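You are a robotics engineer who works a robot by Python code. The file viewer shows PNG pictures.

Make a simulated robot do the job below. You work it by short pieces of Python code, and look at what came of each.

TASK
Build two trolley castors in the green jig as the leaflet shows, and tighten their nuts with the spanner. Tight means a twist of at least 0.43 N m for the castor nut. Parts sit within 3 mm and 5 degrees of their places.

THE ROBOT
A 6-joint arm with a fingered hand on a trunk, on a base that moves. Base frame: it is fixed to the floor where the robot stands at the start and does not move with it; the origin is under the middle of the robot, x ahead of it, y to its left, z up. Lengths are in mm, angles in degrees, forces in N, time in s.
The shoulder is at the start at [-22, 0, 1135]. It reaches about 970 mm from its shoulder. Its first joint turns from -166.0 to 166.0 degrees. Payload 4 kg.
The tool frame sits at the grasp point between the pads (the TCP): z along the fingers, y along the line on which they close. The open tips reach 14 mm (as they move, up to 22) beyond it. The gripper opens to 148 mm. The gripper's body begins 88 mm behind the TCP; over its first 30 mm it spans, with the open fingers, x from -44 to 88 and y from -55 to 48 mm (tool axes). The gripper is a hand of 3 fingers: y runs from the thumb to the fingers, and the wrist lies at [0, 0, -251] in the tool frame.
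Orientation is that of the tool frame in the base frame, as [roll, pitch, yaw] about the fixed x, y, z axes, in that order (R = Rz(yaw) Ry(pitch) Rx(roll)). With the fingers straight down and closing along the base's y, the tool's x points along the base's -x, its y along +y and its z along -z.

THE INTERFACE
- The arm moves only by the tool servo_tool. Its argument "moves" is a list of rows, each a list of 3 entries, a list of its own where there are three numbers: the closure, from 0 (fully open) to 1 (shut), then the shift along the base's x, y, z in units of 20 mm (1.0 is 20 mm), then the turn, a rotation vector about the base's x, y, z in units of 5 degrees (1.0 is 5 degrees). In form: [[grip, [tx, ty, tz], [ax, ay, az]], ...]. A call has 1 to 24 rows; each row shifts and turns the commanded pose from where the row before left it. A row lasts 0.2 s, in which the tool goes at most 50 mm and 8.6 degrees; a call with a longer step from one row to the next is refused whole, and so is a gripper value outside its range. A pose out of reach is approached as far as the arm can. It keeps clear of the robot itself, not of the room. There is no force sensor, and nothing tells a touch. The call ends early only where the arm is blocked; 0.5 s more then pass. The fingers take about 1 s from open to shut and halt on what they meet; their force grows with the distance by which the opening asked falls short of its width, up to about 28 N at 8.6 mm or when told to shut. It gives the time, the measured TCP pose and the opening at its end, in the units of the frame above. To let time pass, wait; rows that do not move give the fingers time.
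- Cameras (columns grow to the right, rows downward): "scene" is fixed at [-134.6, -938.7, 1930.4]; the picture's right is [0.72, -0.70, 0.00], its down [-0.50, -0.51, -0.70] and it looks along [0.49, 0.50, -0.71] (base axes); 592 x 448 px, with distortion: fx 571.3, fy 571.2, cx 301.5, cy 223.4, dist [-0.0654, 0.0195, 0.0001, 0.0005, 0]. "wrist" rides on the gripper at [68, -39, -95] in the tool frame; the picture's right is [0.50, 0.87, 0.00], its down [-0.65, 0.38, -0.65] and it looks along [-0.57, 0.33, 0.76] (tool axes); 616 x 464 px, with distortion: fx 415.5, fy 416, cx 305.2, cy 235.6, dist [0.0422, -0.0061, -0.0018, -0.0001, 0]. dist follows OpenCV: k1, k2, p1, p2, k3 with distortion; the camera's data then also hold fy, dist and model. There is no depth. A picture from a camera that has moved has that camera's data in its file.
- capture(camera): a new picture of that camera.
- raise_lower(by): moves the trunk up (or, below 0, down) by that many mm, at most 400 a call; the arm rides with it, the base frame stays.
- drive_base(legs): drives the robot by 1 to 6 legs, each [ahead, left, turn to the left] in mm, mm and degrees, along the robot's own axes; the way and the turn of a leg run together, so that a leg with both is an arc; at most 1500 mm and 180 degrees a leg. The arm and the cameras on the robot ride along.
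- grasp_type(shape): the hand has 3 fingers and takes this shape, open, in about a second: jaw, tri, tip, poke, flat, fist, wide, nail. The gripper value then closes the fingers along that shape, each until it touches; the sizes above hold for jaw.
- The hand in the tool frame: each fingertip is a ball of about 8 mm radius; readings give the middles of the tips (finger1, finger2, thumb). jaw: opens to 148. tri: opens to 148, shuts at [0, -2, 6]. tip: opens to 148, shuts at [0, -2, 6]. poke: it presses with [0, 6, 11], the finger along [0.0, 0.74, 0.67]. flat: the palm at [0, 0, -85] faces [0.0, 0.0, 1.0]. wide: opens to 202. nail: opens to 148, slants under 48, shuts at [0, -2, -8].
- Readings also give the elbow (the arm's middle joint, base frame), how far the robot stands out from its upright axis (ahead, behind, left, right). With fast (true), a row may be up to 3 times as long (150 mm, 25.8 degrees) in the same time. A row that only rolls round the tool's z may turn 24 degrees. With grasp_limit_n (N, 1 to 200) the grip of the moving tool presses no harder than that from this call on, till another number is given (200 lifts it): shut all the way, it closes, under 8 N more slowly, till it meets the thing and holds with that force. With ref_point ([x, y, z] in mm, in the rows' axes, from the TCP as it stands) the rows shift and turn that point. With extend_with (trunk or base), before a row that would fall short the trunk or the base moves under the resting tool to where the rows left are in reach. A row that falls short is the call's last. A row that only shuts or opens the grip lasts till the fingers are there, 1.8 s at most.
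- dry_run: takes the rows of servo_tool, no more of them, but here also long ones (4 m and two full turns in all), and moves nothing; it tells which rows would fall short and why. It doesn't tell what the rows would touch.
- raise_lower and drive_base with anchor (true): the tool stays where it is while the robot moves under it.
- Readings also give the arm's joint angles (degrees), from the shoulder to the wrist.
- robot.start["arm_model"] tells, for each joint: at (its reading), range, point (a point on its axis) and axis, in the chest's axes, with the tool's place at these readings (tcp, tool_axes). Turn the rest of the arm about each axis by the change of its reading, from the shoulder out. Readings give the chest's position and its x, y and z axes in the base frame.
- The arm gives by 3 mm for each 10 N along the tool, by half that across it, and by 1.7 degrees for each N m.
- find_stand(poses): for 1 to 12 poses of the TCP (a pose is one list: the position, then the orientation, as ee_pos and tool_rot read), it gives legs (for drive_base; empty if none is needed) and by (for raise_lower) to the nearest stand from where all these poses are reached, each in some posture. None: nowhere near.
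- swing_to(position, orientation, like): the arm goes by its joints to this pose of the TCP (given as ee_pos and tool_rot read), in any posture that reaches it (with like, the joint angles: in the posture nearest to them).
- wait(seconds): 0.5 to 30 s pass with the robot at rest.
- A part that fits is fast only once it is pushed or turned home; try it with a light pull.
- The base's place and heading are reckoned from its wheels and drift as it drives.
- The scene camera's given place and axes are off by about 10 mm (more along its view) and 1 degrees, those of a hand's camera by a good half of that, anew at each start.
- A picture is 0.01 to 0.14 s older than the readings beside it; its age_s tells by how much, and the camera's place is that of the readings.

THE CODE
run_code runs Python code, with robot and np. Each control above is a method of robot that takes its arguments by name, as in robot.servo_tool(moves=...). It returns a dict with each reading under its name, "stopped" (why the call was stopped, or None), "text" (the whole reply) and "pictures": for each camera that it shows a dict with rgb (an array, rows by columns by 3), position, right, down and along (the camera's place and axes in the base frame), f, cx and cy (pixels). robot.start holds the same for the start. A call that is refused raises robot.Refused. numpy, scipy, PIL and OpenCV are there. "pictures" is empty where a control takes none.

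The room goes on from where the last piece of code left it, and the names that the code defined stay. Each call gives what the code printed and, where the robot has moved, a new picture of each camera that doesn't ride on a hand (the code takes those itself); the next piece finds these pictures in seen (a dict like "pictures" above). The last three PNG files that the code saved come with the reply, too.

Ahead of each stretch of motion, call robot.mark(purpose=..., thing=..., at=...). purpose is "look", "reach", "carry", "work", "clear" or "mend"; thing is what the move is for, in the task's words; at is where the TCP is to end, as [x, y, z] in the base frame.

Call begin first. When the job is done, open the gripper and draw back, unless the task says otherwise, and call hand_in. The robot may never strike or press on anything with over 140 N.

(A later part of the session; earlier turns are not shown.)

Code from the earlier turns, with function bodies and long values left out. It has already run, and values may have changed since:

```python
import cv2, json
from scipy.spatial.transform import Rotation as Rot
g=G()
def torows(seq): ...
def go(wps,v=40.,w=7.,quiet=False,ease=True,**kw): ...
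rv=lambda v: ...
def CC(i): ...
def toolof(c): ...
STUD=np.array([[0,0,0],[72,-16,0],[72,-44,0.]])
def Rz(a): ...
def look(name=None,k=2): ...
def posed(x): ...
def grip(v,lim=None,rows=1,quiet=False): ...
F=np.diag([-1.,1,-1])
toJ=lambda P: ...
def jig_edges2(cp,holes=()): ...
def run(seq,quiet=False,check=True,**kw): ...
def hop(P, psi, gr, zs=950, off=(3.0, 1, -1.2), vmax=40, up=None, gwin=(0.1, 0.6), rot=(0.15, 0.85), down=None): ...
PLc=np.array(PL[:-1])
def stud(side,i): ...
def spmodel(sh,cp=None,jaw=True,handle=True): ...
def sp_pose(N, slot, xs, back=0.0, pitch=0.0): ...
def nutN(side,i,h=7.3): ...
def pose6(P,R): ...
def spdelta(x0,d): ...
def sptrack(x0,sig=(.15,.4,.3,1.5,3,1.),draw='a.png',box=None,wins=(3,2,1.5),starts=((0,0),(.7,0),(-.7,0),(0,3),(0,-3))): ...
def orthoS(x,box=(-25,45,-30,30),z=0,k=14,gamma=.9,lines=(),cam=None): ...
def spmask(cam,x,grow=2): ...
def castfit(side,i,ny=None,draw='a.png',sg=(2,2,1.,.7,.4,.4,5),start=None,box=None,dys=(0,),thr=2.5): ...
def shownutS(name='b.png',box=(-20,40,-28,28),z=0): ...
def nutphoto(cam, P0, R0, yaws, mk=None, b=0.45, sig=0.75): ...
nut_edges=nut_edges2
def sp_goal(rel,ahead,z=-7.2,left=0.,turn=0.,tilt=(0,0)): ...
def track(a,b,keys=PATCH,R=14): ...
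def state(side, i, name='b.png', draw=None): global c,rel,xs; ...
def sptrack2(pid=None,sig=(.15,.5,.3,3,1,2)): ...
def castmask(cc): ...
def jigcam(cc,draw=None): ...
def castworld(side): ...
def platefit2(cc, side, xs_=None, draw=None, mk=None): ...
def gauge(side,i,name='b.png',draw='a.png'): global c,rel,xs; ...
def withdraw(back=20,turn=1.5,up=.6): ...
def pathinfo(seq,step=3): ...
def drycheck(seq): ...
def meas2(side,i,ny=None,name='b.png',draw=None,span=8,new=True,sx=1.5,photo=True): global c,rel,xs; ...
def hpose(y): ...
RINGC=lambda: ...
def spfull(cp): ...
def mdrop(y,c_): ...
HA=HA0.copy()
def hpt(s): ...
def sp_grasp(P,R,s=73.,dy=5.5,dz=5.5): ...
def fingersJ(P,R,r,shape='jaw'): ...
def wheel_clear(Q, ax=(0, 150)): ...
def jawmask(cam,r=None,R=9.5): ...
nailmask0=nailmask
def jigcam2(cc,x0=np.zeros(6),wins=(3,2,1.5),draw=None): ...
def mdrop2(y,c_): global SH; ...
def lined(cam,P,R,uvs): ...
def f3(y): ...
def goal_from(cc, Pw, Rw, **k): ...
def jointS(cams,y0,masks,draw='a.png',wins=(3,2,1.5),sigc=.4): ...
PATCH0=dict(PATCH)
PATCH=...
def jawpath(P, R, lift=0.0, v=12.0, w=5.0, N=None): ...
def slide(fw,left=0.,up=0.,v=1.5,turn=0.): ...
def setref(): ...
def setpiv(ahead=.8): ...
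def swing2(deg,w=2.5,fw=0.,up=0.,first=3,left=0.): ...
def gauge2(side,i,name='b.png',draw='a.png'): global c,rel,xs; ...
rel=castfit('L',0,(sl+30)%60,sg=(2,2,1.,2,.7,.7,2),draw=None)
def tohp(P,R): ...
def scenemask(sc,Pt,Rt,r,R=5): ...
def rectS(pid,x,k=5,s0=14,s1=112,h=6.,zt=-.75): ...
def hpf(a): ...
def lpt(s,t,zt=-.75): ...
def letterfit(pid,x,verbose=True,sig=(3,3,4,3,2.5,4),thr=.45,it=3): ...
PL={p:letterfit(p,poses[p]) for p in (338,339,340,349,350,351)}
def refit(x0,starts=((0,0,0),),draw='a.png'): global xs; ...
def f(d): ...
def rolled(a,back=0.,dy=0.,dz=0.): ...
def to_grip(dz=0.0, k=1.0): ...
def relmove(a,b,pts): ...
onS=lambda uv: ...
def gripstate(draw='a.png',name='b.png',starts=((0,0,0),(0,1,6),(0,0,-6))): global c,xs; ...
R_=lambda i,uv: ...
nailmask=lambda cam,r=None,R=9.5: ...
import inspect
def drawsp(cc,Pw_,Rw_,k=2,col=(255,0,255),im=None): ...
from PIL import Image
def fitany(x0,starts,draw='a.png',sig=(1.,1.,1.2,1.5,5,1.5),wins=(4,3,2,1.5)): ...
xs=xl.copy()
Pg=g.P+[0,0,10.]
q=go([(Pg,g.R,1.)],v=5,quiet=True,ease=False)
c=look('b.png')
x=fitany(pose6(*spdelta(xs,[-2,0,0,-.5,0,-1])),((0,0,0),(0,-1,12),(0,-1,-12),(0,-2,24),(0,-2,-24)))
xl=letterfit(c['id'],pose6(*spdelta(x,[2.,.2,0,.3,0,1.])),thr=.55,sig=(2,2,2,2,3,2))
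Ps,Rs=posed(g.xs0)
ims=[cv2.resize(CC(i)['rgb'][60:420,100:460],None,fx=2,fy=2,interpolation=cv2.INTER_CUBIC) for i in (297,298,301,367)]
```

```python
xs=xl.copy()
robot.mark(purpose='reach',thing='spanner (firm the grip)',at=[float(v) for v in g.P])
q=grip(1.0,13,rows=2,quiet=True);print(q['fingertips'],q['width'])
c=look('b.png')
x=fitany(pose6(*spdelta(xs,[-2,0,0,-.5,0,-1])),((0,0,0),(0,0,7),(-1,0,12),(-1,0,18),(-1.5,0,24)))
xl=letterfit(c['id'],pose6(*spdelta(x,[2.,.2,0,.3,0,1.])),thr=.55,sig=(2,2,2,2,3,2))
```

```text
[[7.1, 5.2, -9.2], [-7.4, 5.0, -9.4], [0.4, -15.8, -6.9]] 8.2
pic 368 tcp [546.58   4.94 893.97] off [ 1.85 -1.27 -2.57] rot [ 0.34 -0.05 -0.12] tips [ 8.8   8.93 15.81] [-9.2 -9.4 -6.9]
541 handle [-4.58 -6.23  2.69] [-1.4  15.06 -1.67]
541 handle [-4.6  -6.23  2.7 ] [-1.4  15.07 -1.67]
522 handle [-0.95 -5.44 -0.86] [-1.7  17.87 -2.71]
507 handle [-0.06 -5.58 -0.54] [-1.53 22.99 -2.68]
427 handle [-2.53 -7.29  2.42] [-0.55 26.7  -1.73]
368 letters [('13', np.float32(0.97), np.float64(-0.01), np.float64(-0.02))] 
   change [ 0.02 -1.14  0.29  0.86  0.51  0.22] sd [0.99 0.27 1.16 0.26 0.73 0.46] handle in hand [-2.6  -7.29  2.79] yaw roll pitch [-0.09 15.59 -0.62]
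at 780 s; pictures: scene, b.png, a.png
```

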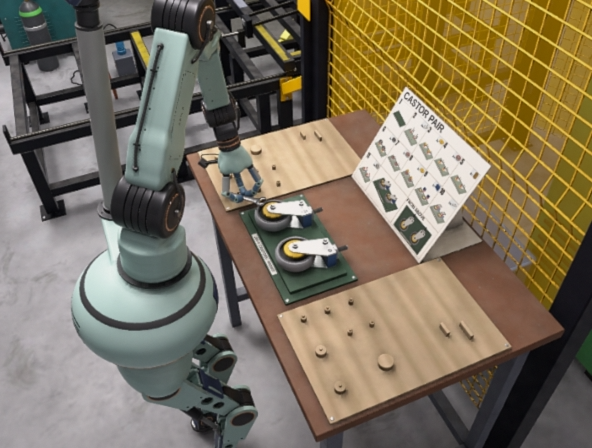

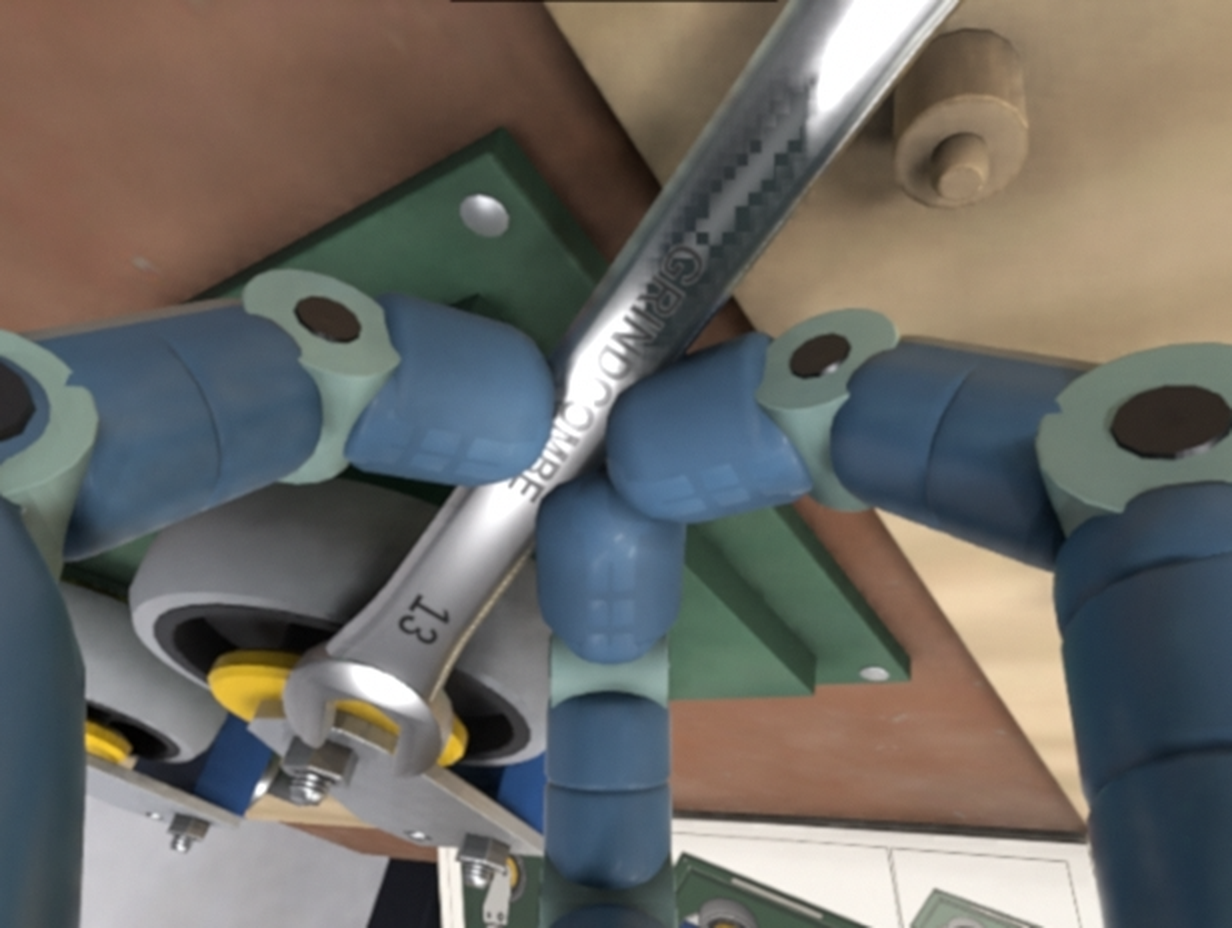

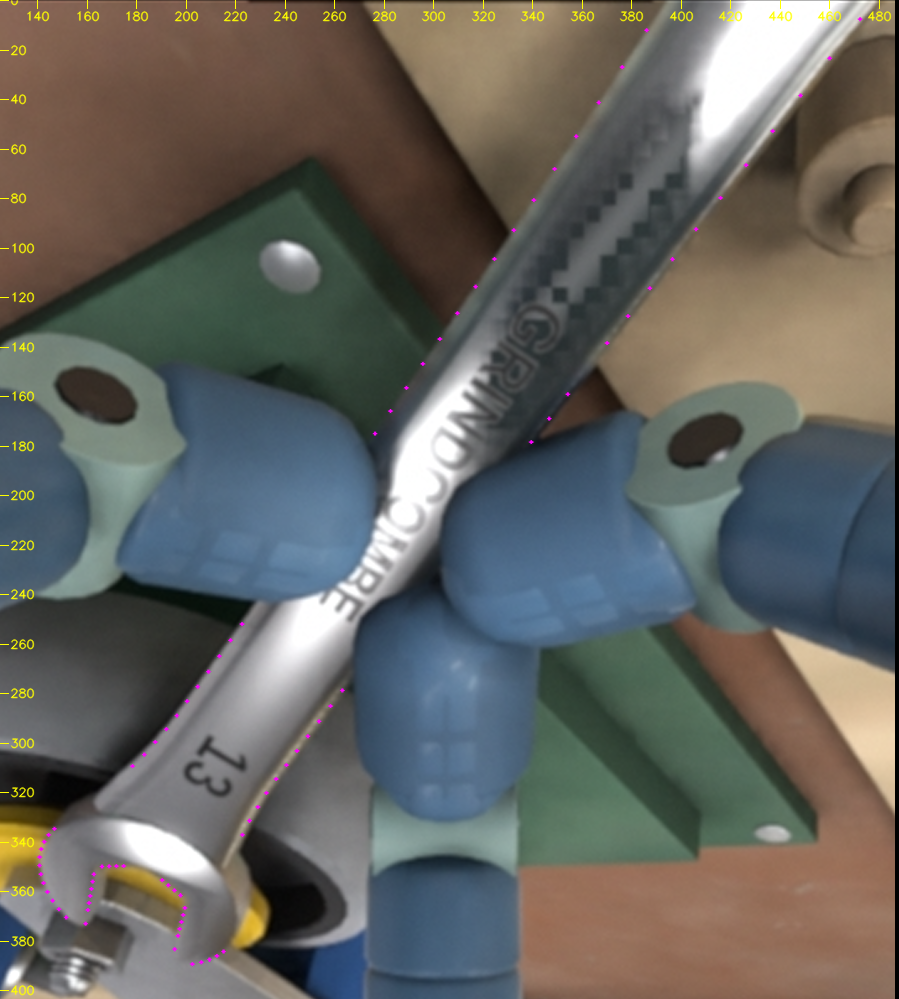

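```python
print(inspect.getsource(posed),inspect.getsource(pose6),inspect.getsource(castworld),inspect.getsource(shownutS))
xs=pose6(*spdelta(x,[2.,.0,0.2,.5,.3,1.]));Ps,Rs=posed(xs);print('handle',Ps+Rs@hpt(74),'jaw',Ps,np.degrees(Rot.from_matrix(Rs@HA).as_rotvec())[[2,0,1]])
Pl,Rl=posed(xl);print('letter jaw',Pl,'edge jaw',posed(x)[0])
al=(5.0+36.4)%60+60;slot=al+195
P,R=sp_pose(nutN('R',1,10.5),slot,xs,back=22,pitch=7)
seq=hop(P,R,1.,zs=948,off=(1,.7,-2),vmax=24,up=20,down=16);print(len(seq));pathinfo(seq,2);drycheck(seq)
```

```text
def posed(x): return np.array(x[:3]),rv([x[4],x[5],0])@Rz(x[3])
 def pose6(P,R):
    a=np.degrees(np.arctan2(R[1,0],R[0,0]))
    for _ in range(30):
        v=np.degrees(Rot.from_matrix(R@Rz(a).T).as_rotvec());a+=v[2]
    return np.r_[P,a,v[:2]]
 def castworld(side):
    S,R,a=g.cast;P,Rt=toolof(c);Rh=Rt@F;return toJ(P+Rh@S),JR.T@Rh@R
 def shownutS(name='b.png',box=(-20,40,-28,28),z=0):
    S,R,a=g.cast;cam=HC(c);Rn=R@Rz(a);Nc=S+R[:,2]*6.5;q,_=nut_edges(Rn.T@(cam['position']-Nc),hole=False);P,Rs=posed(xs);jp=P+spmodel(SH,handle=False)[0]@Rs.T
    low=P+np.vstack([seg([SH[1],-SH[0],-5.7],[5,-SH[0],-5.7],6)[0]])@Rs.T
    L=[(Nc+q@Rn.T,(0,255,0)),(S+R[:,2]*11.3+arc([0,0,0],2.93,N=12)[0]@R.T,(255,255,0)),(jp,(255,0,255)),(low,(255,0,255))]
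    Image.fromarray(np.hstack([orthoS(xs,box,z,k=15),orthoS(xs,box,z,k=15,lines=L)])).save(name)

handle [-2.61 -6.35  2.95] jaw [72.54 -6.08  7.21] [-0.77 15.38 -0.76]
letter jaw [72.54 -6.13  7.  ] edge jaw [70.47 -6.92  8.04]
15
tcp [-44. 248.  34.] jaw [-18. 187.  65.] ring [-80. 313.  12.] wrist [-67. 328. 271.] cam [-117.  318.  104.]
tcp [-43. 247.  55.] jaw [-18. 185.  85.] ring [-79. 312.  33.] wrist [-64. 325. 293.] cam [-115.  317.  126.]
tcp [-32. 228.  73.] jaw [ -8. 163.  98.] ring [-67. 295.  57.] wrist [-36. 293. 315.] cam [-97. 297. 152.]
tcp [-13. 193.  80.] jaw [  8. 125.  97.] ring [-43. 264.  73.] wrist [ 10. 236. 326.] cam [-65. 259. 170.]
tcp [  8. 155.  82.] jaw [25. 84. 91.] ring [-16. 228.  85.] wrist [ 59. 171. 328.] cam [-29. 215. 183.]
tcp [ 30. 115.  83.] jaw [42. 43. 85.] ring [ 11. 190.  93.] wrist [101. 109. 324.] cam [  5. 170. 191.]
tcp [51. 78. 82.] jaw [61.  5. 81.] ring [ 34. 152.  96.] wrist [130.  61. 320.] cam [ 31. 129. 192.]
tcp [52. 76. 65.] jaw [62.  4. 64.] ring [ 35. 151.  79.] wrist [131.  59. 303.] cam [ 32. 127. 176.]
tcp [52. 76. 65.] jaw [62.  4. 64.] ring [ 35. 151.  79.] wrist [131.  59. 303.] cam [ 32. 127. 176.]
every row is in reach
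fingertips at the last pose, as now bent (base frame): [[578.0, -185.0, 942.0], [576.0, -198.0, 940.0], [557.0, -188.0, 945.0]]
at 780 s; pictures: scene
```

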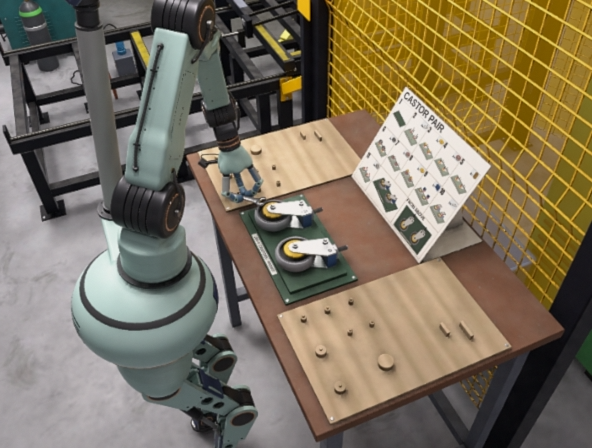

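```python
sw=[(*sp_pose(nutN('R',1,7.1),slot-d,xs,back=.8,pitch=7),1.) for d in range(0,151,10)]
print(robot.dry_run(moves=torows([seq[7],seq[-1]]+sw))['text'][:700]);pathinfo(sw,3)
robot.mark(purpose='carry',thing='spanner to the right castor\'s rear nut',at=[float(v) for v in P])
q=run(seq,quiet=True);print(q['fingertips'],q['width'],q['joint angles'])
c=look('b.png')
x=fitany(pose6(*spdelta(xs,[-2,0,0,-.5,0,-1])),((0,0,0),(0,0,5),(-1,-1,10)))
xl=letterfit(c['id'],pose6(*spdelta(x,[2.,.2,0,.3,0,1.])),thr=.55,sig=(2,2,2,2,3,2))
```

```text
every row is in reach
fingertips at the last pose, as now bent (base frame): [[573.0, -360.0, 934.0], [568.0, -347.0, 932.0], [590.0, -346.0, 938.0]]
tcp [62. 58. 57.] jaw [ 72. -14.  56.] ring [ 45. 133.  71.] wrist [141.  42. 295.] cam [ 42. 110. 168.]
tcp [100.  54.  57.] jaw [ 72. -14.  56.] ring [122. 127.  71.] wrist [160.  -0. 295.] cam [108. 108. 168.]
tcp [130.  31.  57.] jaw [ 73. -14.  56.] ring [186.  83.  71.] wrist [155. -46. 295.] cam [165.  73. 168.]
tcp [145.  -4.  57.] jaw [ 73. -14.  56.] ring [220.  13.  71.] wrist [129. -83. 295.] cam [197.  15. 168.]
tcp [141. -42.  57.] jaw [ 73. -15.  56.] ring [214. -65.  71.] wrist [  87. -102.  295.] cam [195. -51. 168.]
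tcp [118. -73.  57.] jaw [ 73. -15.  56.] ring [ 170. -129.   71.] wrist [ 41. -97. 295.] cam [ 160. -107.  168.]
tcp [118. -73.  57.] jaw [ 73. -15.  56.] ring [ 170. -129.   71.] wrist [ 41. -97. 295.] cam [ 160. -107.  168.]
[[7.1, 5.2, -9.2], [-7.4, 5.0, -9.4], [0.6, -17.2, -6.7]] 7.5 [-1.6, 22.4, 0.0, 118.2, 5.3, 50.8, -14.4]
pic 369 tcp [ 570.33 -190.98  933.57] off [-0.22 -2.31 -2.47] rot [-0.1   0.07 -0.06] tips [ 8.8   8.93 17.21] [-9.2 -9.4 -6.7]
559 handle [-4.81 -6.87  4.07] [-0.49 16.05 -0.02]
559 handle [-4.82 -6.87  4.08] [-0.49 16.06 -0.02]
544 handle [-2.95 -6.02  0.91] [-0.63 15.86 -1.7 ]
369 letters [('13', np.float32(0.96), np.float64(0.02), np.float64(-0.02))] 
   change [-0.55 -1.21 -0.44  0.9   0.73 -0.59] sd [1.04 0.26 1.16 0.26 0.76 0.47] handle in hand [-3.37 -7.75  3.33] yaw roll pitch [ 0.75 16.8   0.18]
at 783 s; pictures: scene, b.png, a.png
```

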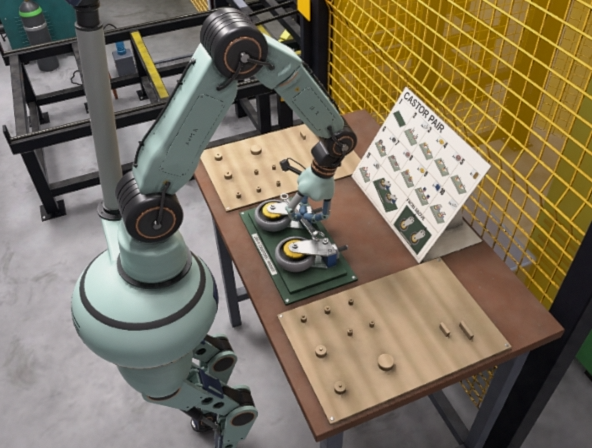

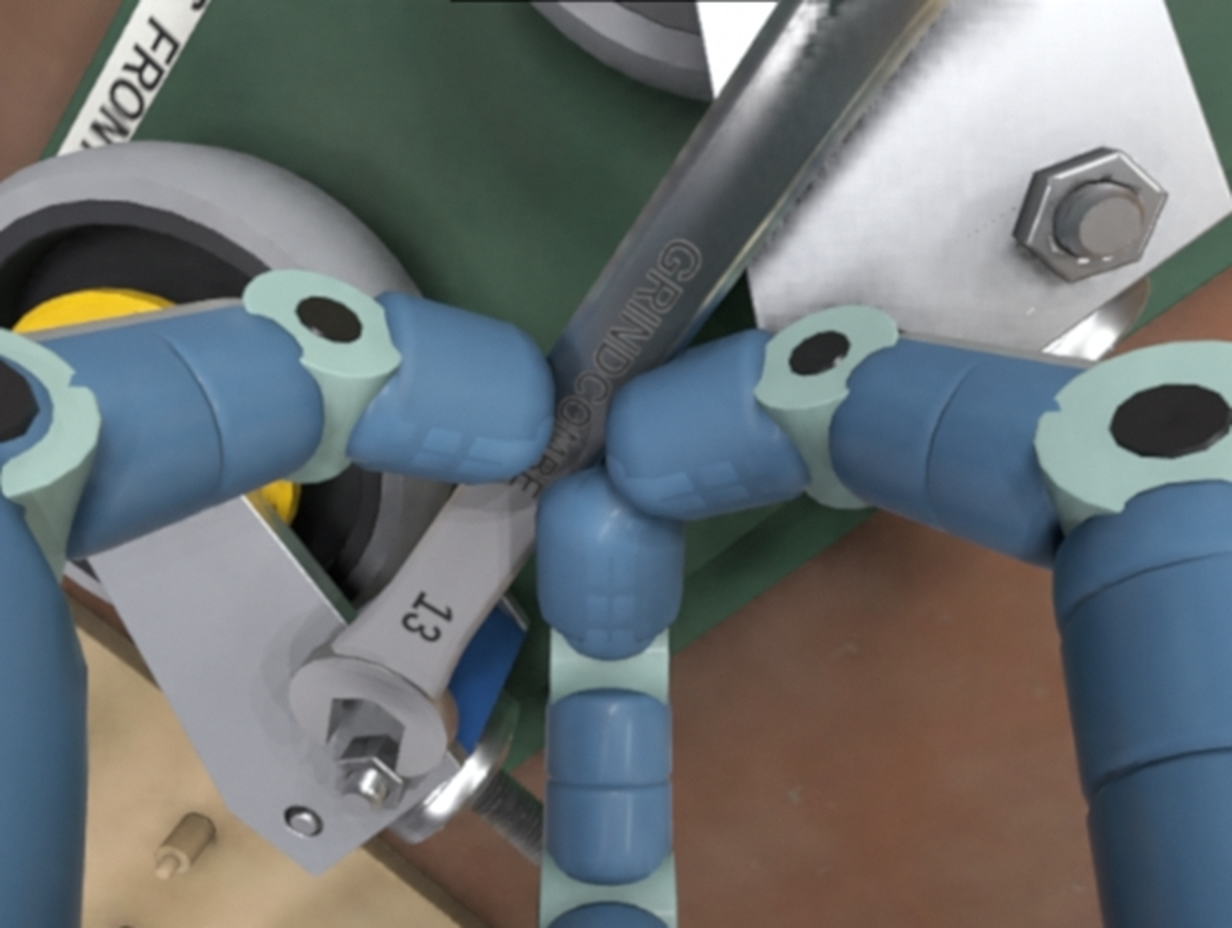

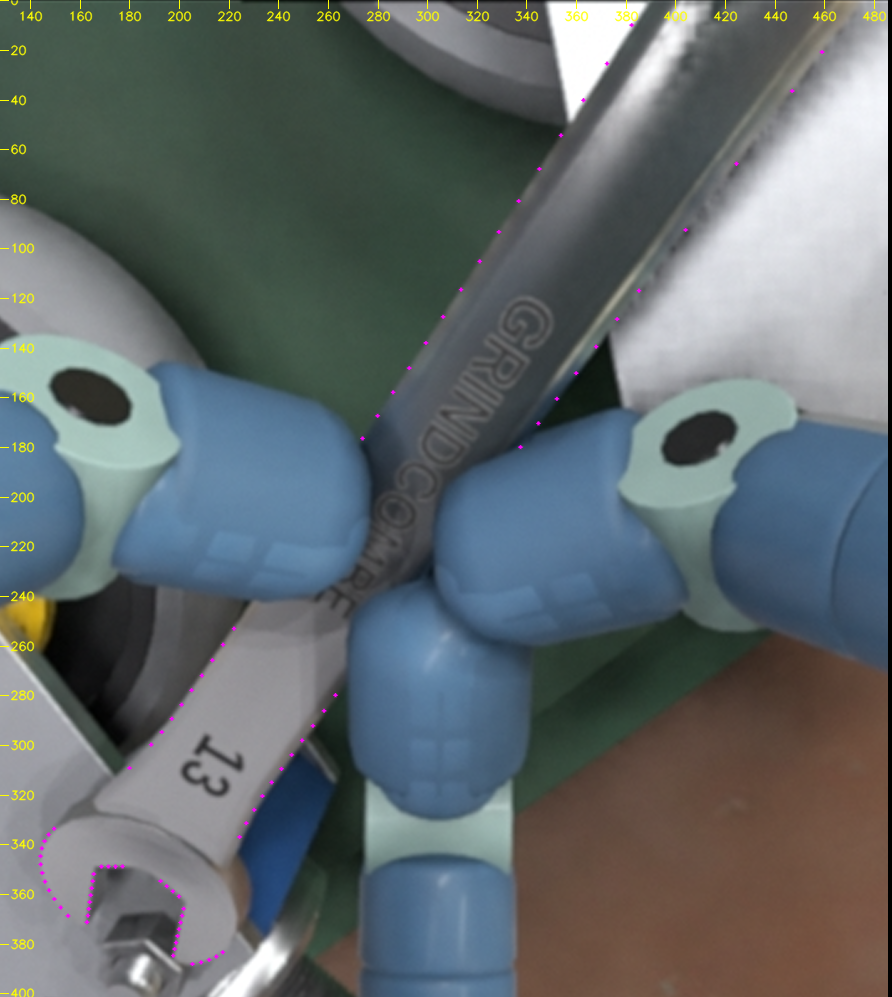

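```python
xe=x.copy()
x1=pose6(*spdelta(xe,[2.,.2,-.8,.2,.3,0.3]))
x1=sptrack(x1,sig=(.05,.4,.3,.5,1,.4),wins=(2,1.5),starts=((0,0),),draw='c.png');xs=x1
Ps,Rs=posed(xs);print('handle',Ps+Rs@hpt(74),'jaw',Ps,np.degrees(Rot.from_matrix(Rs@HA).as_rotvec())[[2,0,1]],'edge jaw',posed(xe)[0],'letter jaw',posed(xl)[0])
PATCH.update({'13':(213,309,13,15),'MBE':(266,238,8,11),'G':(339,132,10,11),'slot':(172,351,7,7),'thumbpin':(165,160,22,16),'f1pin':(410,177,18,14),'f2':(304,333,30,12)})
track.__defaults__=(PATCH,14);setref()
meas2('R',1,5.0,new=False,draw='a.png')
print(castworld('R'))
```

```text
spanner vs first hold: shift [ 0.94 -0.74 68.7 ] yaw roll pitch [-0.45 15.26  0.56] score 552
handle [-2.83 -6.71  3.4 ] jaw [72.38 -5.75  6.15] [-0.41 15.07  0.45] edge jaw [70.38 -6.16  7.44] letter jaw [71.79 -5.44  6.69]
369 -> 369 13(-0.00 -0.00|1.00) MBE(-0.01 0.00|1.00) G(0.01 0.01|1.00) slot(0.09 0.00|1.00) thumbpin(-0.00 0.00|1.00) f1pin(0.00 0.00|1.00) f2(-0.03 0.00|1.00)
spanner in grip: shift [-0.  0.  0.] yaw roll pitch [-0.  0.  0.] ['13', 'MBE', 'G']
Traceback (most recent call last):
  File "code434", line 7, in <module>
    meas2('R',1,5.0,new=False,draw='a.png')
    ~~~~~^^^^^^^^^^^^^^^^^^^^^^^^^^^^^^^^^^
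  File "code363", line 7, in meas2
    xs=sptrack2(sig=(sx,.5,.3,3,1,2));rel=castfit(side,i,ny,sg=(2,2,1.,1.,.5,.5,3),draw=draw)
                                          ~~~~~~~^^^^^^^^^^^^^^^^^^^^^^^^^^^^^^^^^^^^^^^^^^^^
  File "code315", line 14, in castfit
    hn=hullmask(cam,[nutpts(0),nutpts(1)],2);hm=hullmask(cam,[tppts(x0)],5)
                                                              ~~~~~^^^^
  File "code223", line 12, in tppts
    P,R=posed(x);return P+np.vstack([np.c_[PL,np.full(9,z)] for z in(0,-4)])@R.T
                                     ~~~~~^^^^^^^^^^^^^^^^^
ValueError: all the input array dimensions except for the concatenation axis must match exactly, but along dimension 0, the array at index 0 has size 1 and the array at index 1 has size 9
at 783 s; pictures: c.png
```

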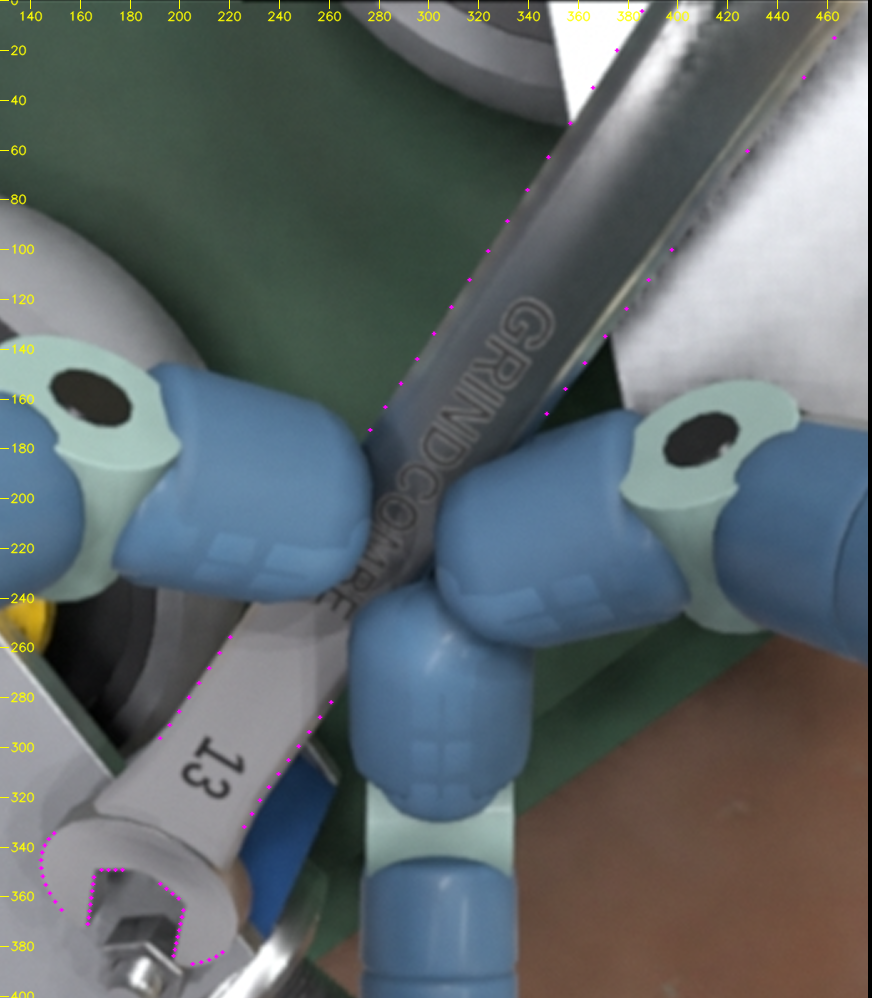

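```python
print(PL,PLc,STUD)
import types
for f in (castfit,nutphoto,shownutS,orthoS,spmask,nut_edges,jigcam2,castmask,jig_edges2,spmodel,nailmask0,stud):
    for n in f.__code__.co_names:
        if n in globals() and not isinstance(globals()[n],(types.FunctionType,types.ModuleType,type)) and n!='g' and n!='c':
            v=globals()[n];print(f.__name__,n,np.shape(v) if not isinstance(v,dict) else 'dict')
```

```text
{338: array([ 74.34,  -5.24, -31.91,  14.46,  -2.54,   0.29]), 339: array([74.52, -2.55, -1.94, 15.73,  0.42,  0.17]), 340: array([73.92, -4.17, -0.05, 15.88, 10.72,  1.17]), 349: array([73.35, -5.25, -2.16, 16.46, 10.29, -5.51]), 350: array([76.38, -3.61, -1.28, 16.1 ,  1.19, -0.09]), 351: array([76.27, -1.99, -2.43, 16.22, -7.78, -0.75])} [[ 84.    -4.  ]
 [  3.65  15.5 ]
 [ -8.4   13.8 ]
 [-14.8    6.5 ]
 [-15.6   -3.5 ]
 [-11.   -12.5 ]
 [ 60.   -56.  ]
 [ 84.   -56.  ]] [[  0.   0.   0.]
 [ 72. -16.   0.]
 [ 72. -44.   0.]]
castfit top (3, 3)
castfit T (125, 3)
castfit xs (6,)
castfit PLc (8, 2)
castfit STUD (3, 3)
castfit r_ (3,)
castfit rel (6,)
castfit sd (6,)
nutphoto T (125, 3)
nutphoto s_ ()
nutphoto x (6,)
shownutS T (125, 3)
shownutS xs (6,)
shownutS SH (16,)
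orthoS T (125, 3)
spmask SH (16,)
spmask r_ (3,)
spmask HA (3, 3)
spmask T (125, 3)
jigcam2 xs (6,)
jigcam2 dp ()
castmask PLc (8, 2)
jig_edges2 HOL (6, 3)
stud STUD (3, 3)
at 783 s; pictures: none, as the robot has not moved
```

```python
def tppts(x):
    P,R=posed(x);return P+np.vstack([np.c_[PLc,np.full(len(PLc),z)] for z in(0,-4)])@R.T
meas2('R',1,5.0,new=False,draw='a.png')
print(castworld('R'),g.top['R'],toJ(g.top['R'][:3]))
```

```text
369 -> 369 13(-0.00 -0.00|1.00) MBE(-0.01 0.00|1.00) G(0.01 0.01|1.00) slot(0.09 0.00|1.00) thumbpin(-0.00 0.00|1.00) f1pin(0.00 0.00|1.00) f2(-0.03 0.00|1.00)
spanner in grip: shift [-0.  0.  0.] yaw roll pitch [-0.  0.  0.] ['13', 'MBE', 'G']
castor shift [ 0.94 -1.67 -0.19] yaw/tilts [-1.12 -0.56  0.7 ] nut world yaw 6.8 sd [0.03 0.09 0.08 0.52]
stud foot in jaw frame: ahead 22.70 left 1.54 z -9.02 | nut turned 1.7 | tilts [-0.86 -8.37]
   shading: nut turned 1.1 [542. 482. 440. 407. 403. 425. 468. 514. 564.]  vs plate 28.9
(array([ 72.56, -17.35,  50.81]), array([[ 1.  ,  0.02,  0.01],
       [-0.02,  1.  ,  0.01],
       [-0.01, -0.01,  1.  ]])) [ 495.56 -239.62  919.67  -21.51    0.      0.  ] [-0.35  0.45 51.  ]
at 783 s; pictures: a.png, b.png
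```

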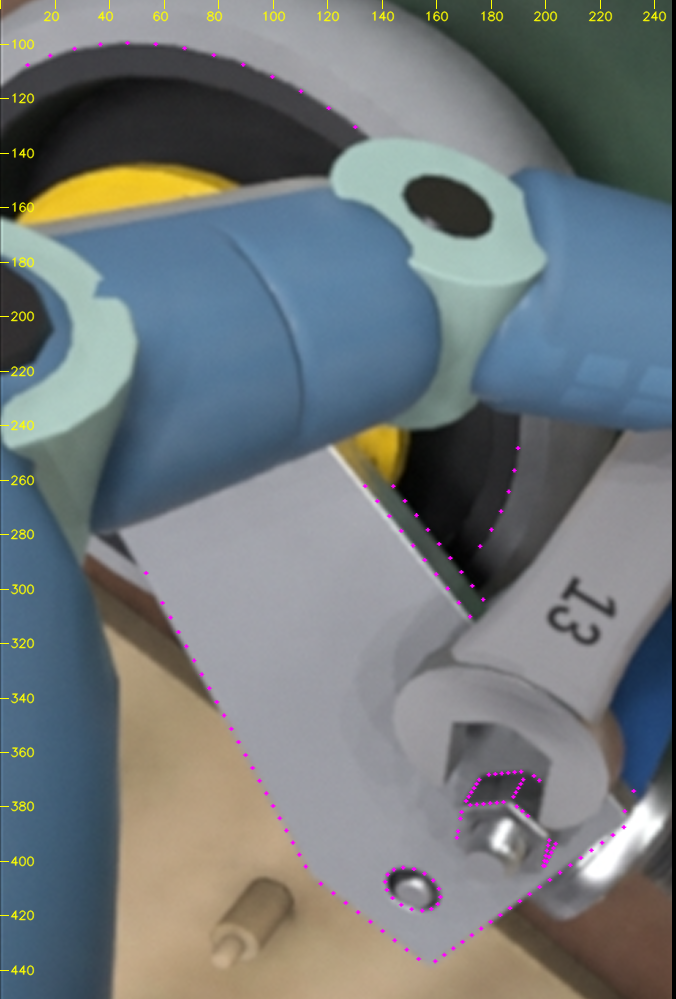

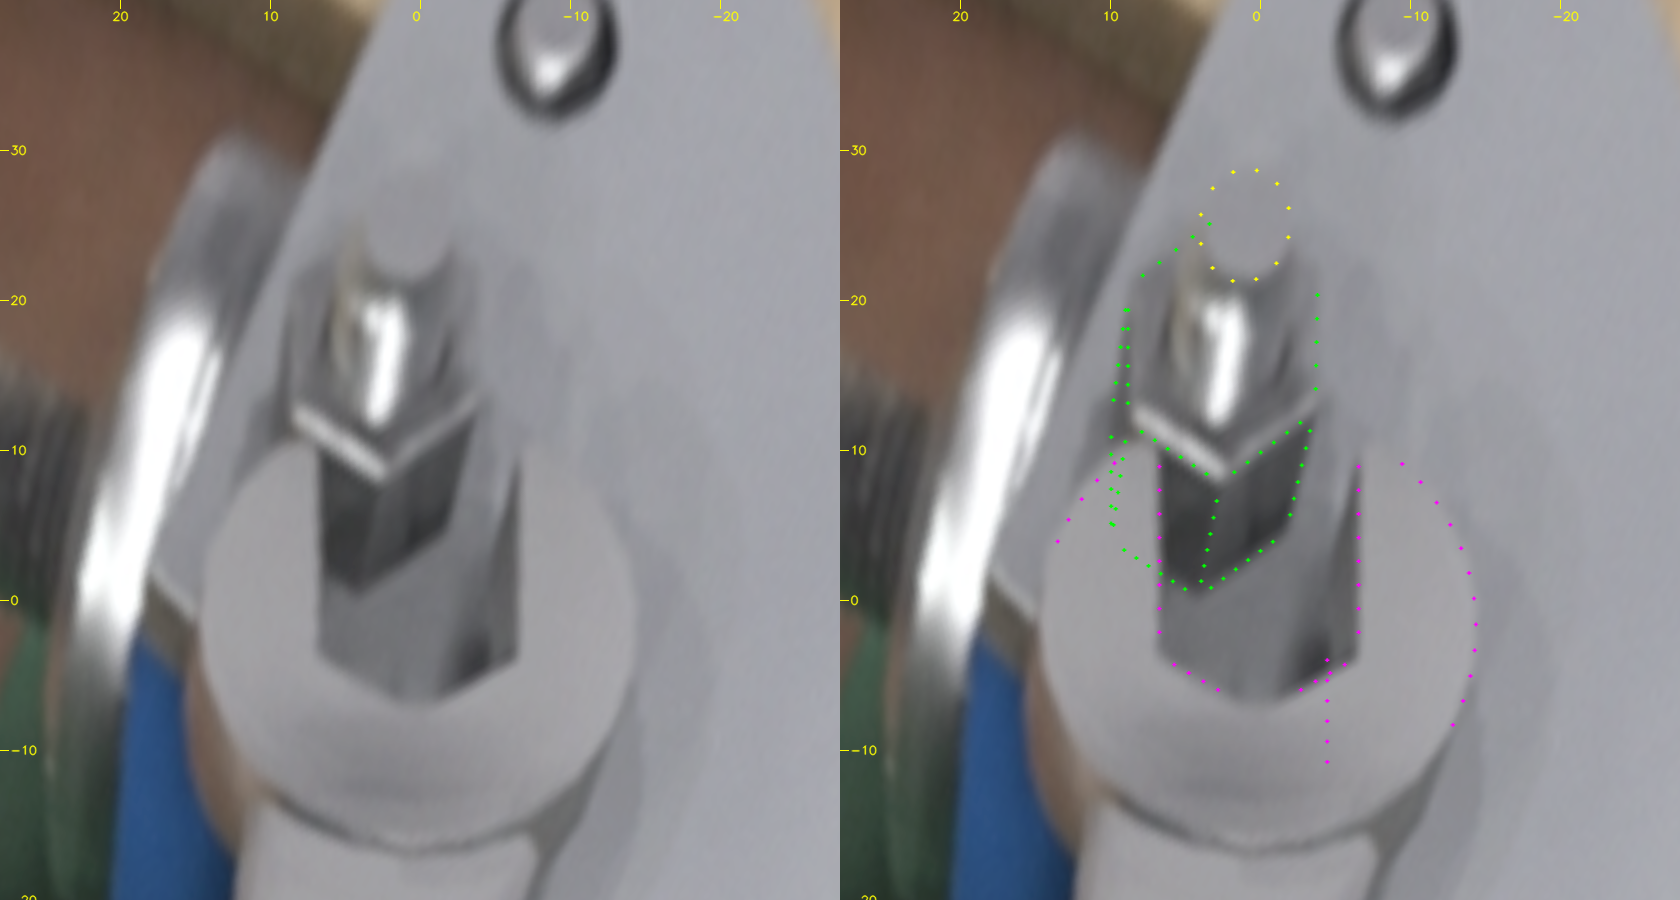

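```python
P,R=sp_goal(rel,15.3,-5.3,left=0,turn=.3,tilt=(-.3,-7.6))
robot.mark(purpose='work',thing='spanner onto the right castor\'s rear nut',at=[float(v) for v in P])
go([(P,R,g.grip)],v=3.5,w=1.5,quiet=True)
meas2('R',1,6.3,draw='a.png');print(castworld('R')[0])
```

```text
pic 370 tcp [ 571.01 -194.2   928.33] off [ 0.33  0.61 -1.64] rot [ 0.02 -0.24 -0.33] tips [ 8.8   8.93 17.21] [-9.2 -9.4 -6.7]
369 -> 370 13(0.21 0.02|0.99) MBE(0.02 -0.01|0.99) G(-0.17 -0.13|0.96) slot(0.28 -0.01|0.90) thumbpin(0.00 -0.02|1.00) f1pin(-0.07 -0.10|0.99) f2(-0.01 -0.03|1.00)
spanner in grip: shift [-0.02 -0.01  0.02] yaw roll pitch [0.09 0.01 0.05] ['13', 'MBE', 'G']
castor shift [ 0.52  0.73 -0.75] yaw/tilts [-1.19 -0.48  0.7 ] nut world yaw 10.7 sd [0.04 0.09 0.07 0.57]
stud foot in jaw frame: ahead 16.08 left 0.08 z -6.27 | nut turned 4.3 | tilts [-0.62 -7.67]
   shading: nut turned 0.4 [521. 474. 462. 473. 517. 583. 657. 728. 798.]  vs plate 29.4
[ 72.15 -14.94  50.25]
at 784 s; pictures: scene, a.png, b.png
```

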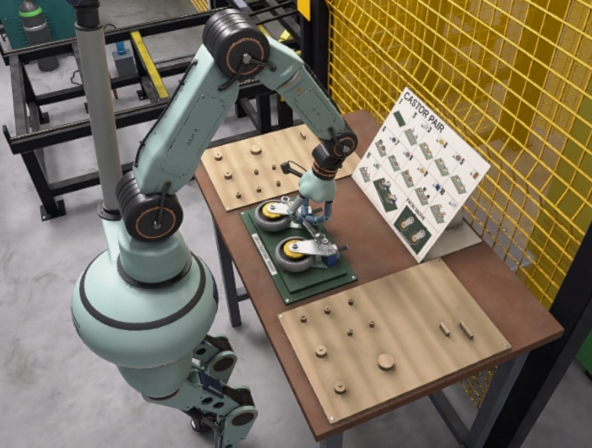

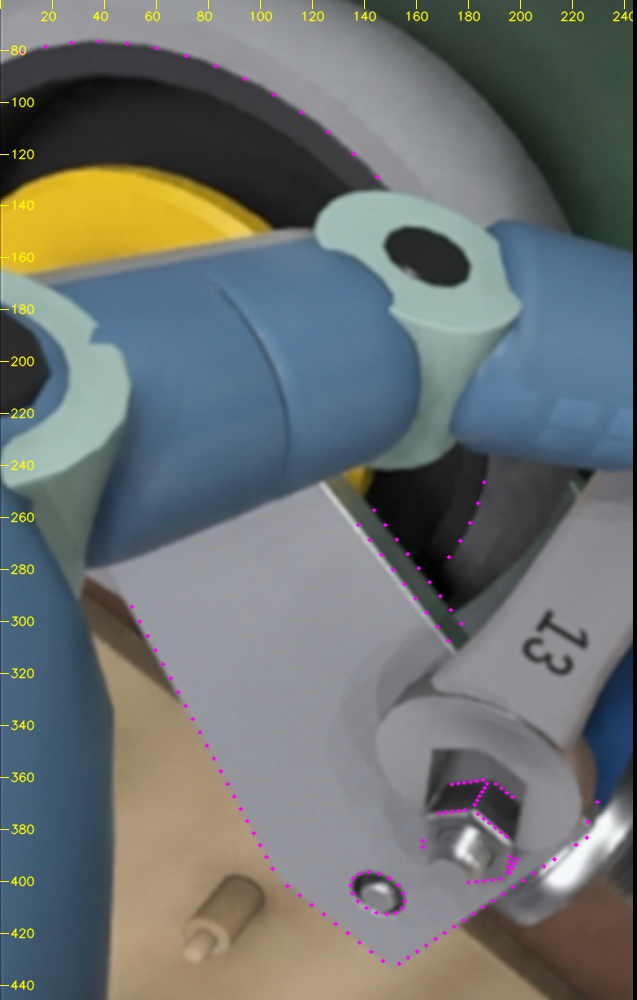

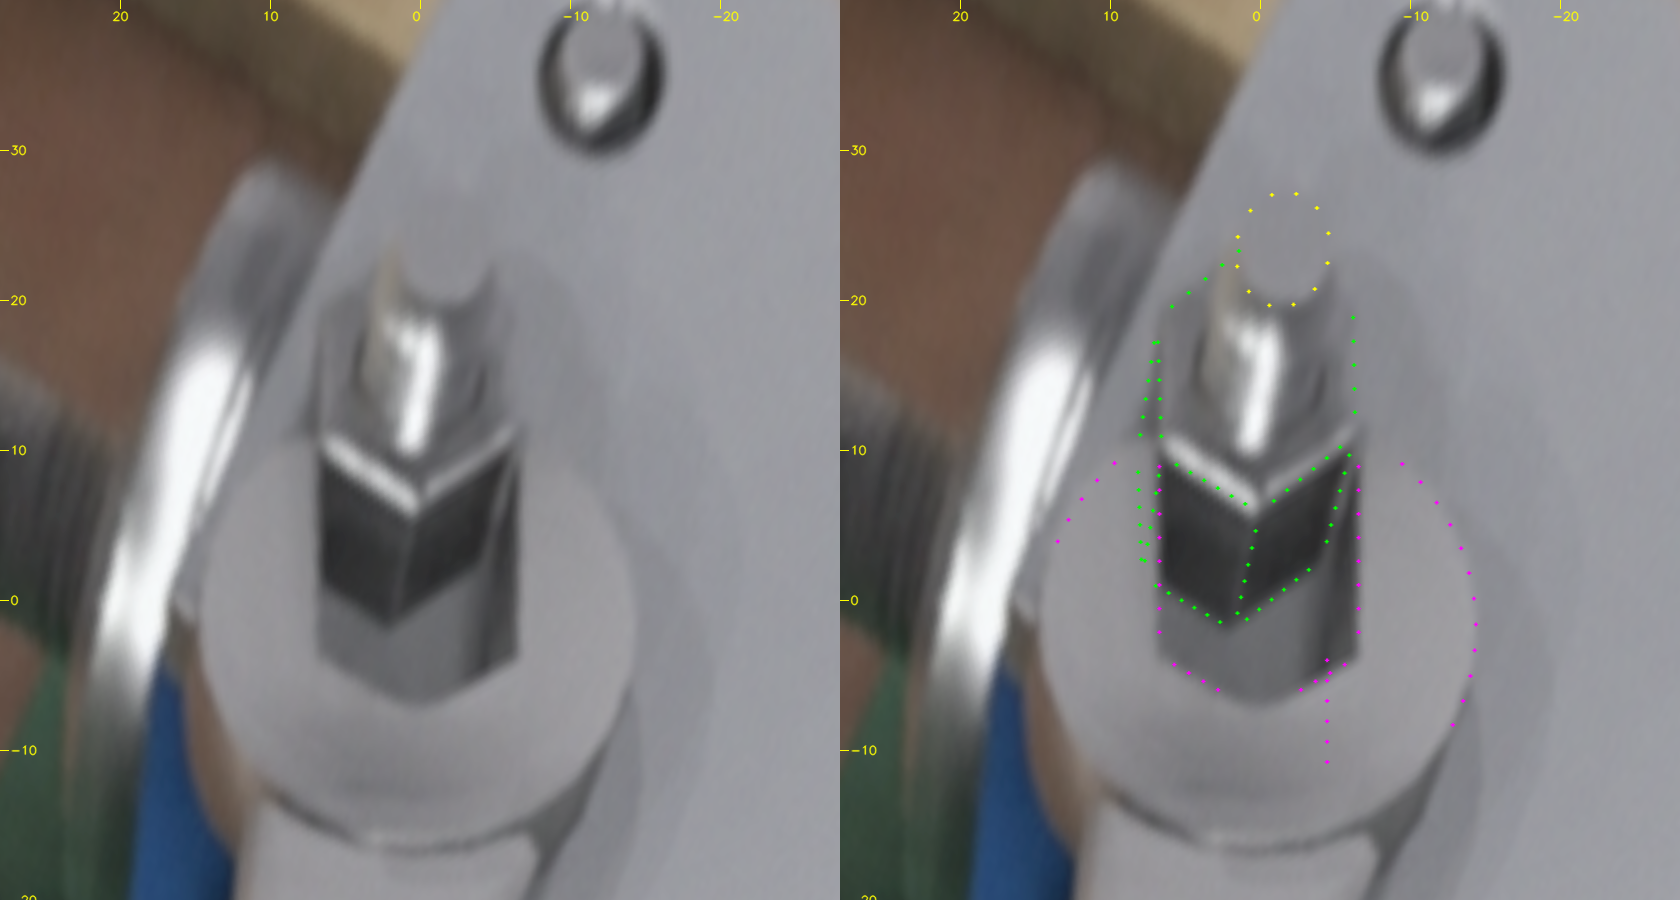

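```python
slide(7.,left=0.1,up=-.9,turn=.5)
meas2('R',1,6.5,draw=None);print(castworld('R')[0])
```

```text
pic 371 tcp [ 572.21 -203.43  924.9 ] off [ 1.39 -1.85 -4.18] rot [-0.04 -0.32 -0.27] tips [ 9.27  8.93 17.21] [-8.8 -9.4 -6.7]
369 -> 371 13(-1.29 1.12|0.98) MBE(-0.20 -0.04|0.98) G(0.53 -0.59|0.86) slot(-1.84 2.04|0.87) thumbpin(-0.02 -0.03|1.00) f1pin(-0.04 -0.02|0.99) f2(-0.18 -0.07|0.99)
spanner in grip: shift [ 0.08 -0.02 -0.16] yaw roll pitch [-0.19 -0.06 -1.  ] ['13', 'MBE', 'G']
castor shift [ 2.05 -0.99 -2.22] yaw/tilts [-1.21 -0.49  0.95] nut world yaw 6.7 sd [0.05 0.09 0.07 0.78]
stud foot in jaw frame: ahead 8.53 left 0.13 z -6.69 | nut turned -0.0 | tilts [-0.53 -6.48]
   shading: nut turned -0.6 [889. 808. 729. 683. 684. 703. 749. 837. 927.]  vs plate 28.8
[ 73.67 -16.66  48.78]
at 786 s; pictures: scene, b.png
```

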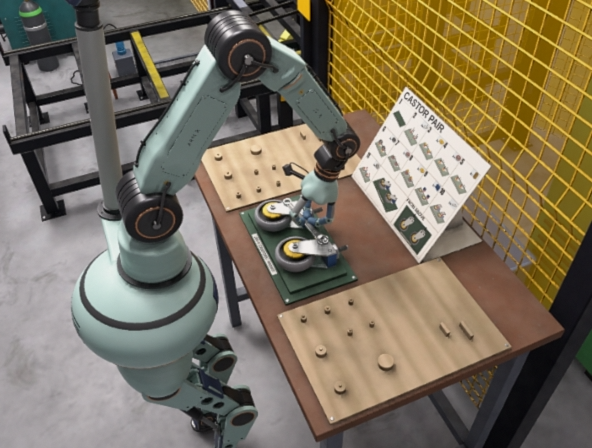

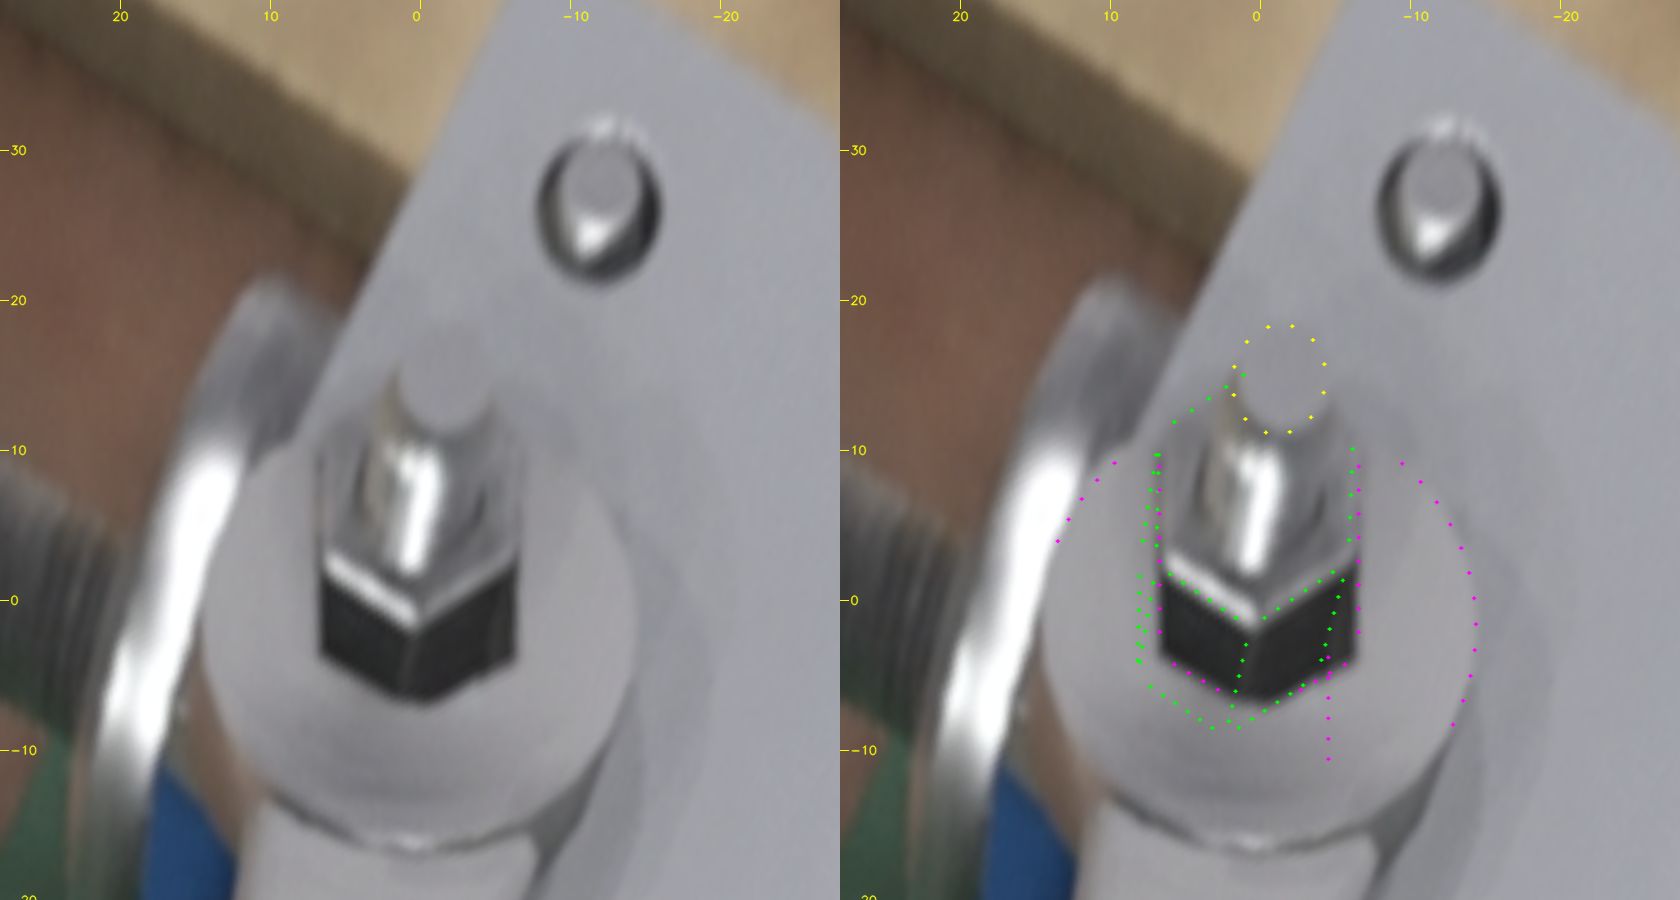

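```python
def slide2(fw,left=0.,up=0.,turn=0.,pitch=0.,v=1.5):
    Ps,Rs=posed(xs);Rw=g.R@F@Rs;d=Rw@[fw,left,0];d[2]=up;J=g.P+g.R@F@(Ps+Rs@[8.,0,-5.7]);Q=Rz(turn)@rv(pitch*Rw[:,1])
    return go([(J+d+Q@(g.P-J),Q@g.R,g.grip)],v=v,w=2.5,ease=False,quiet=True)
slide2(7.6,up=.3,pitch=1.2)
meas2('R',1,6.5,draw='a.png');print(castworld('R')[0])
Pt,Rt=toolof(c);Ps,Rs=posed(xs);print('ring',toJ(Pt+Rt@F@(Ps+Rs@RINGC())),'jaw',toJ(Pt+Rt@F@Ps))
```

```text
pic 372 tcp [ 573.52 -208.38  927.72] off [ 1.76  0.85 -3.26] rot [-0.22  0.   -0.35] tips [ 9.27  7.1  17.21] [-8.8 -8.2 -6.7]
369 -> 372 13(-2.14 -0.86|0.99) MBE(-0.29 -0.85|0.92) G(1.89 -0.40|0.87) slot(1.08 1.31|0.52) thumbpin(-0.14 -0.09|0.97) f1pin(-0.16 -0.42|0.97) f2(-0.30 -0.39|0.95)
spanner in grip: shift [-0.21 -0.08 -0.02] yaw roll pitch [-0.83  0.01 -0.48] ['13', 'MBE', 'G']
castor shift [ 1.21 -0.36 -1.23] yaw/tilts [-1.46 -0.44  0.35] nut world yaw 5.7 sd [0.07 0.09 0.08 2.46]
stud foot in jaw frame: ahead 3.38 left -0.07 z -7.46 | nut turned -0.2 | tilts [ 0.25 -8.26]
   shading: nut turned -2.4 [360. 337. 321. 313. 327. 339. 357. 381. 415.]  vs plate 26.5
[ 72.83 -16.04  49.77]
ring [ 40.7  131.65  74.44] jaw [ 71.93 -13.91  57.62]
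at 787 s; pictures: scene, a.png, b.png
```

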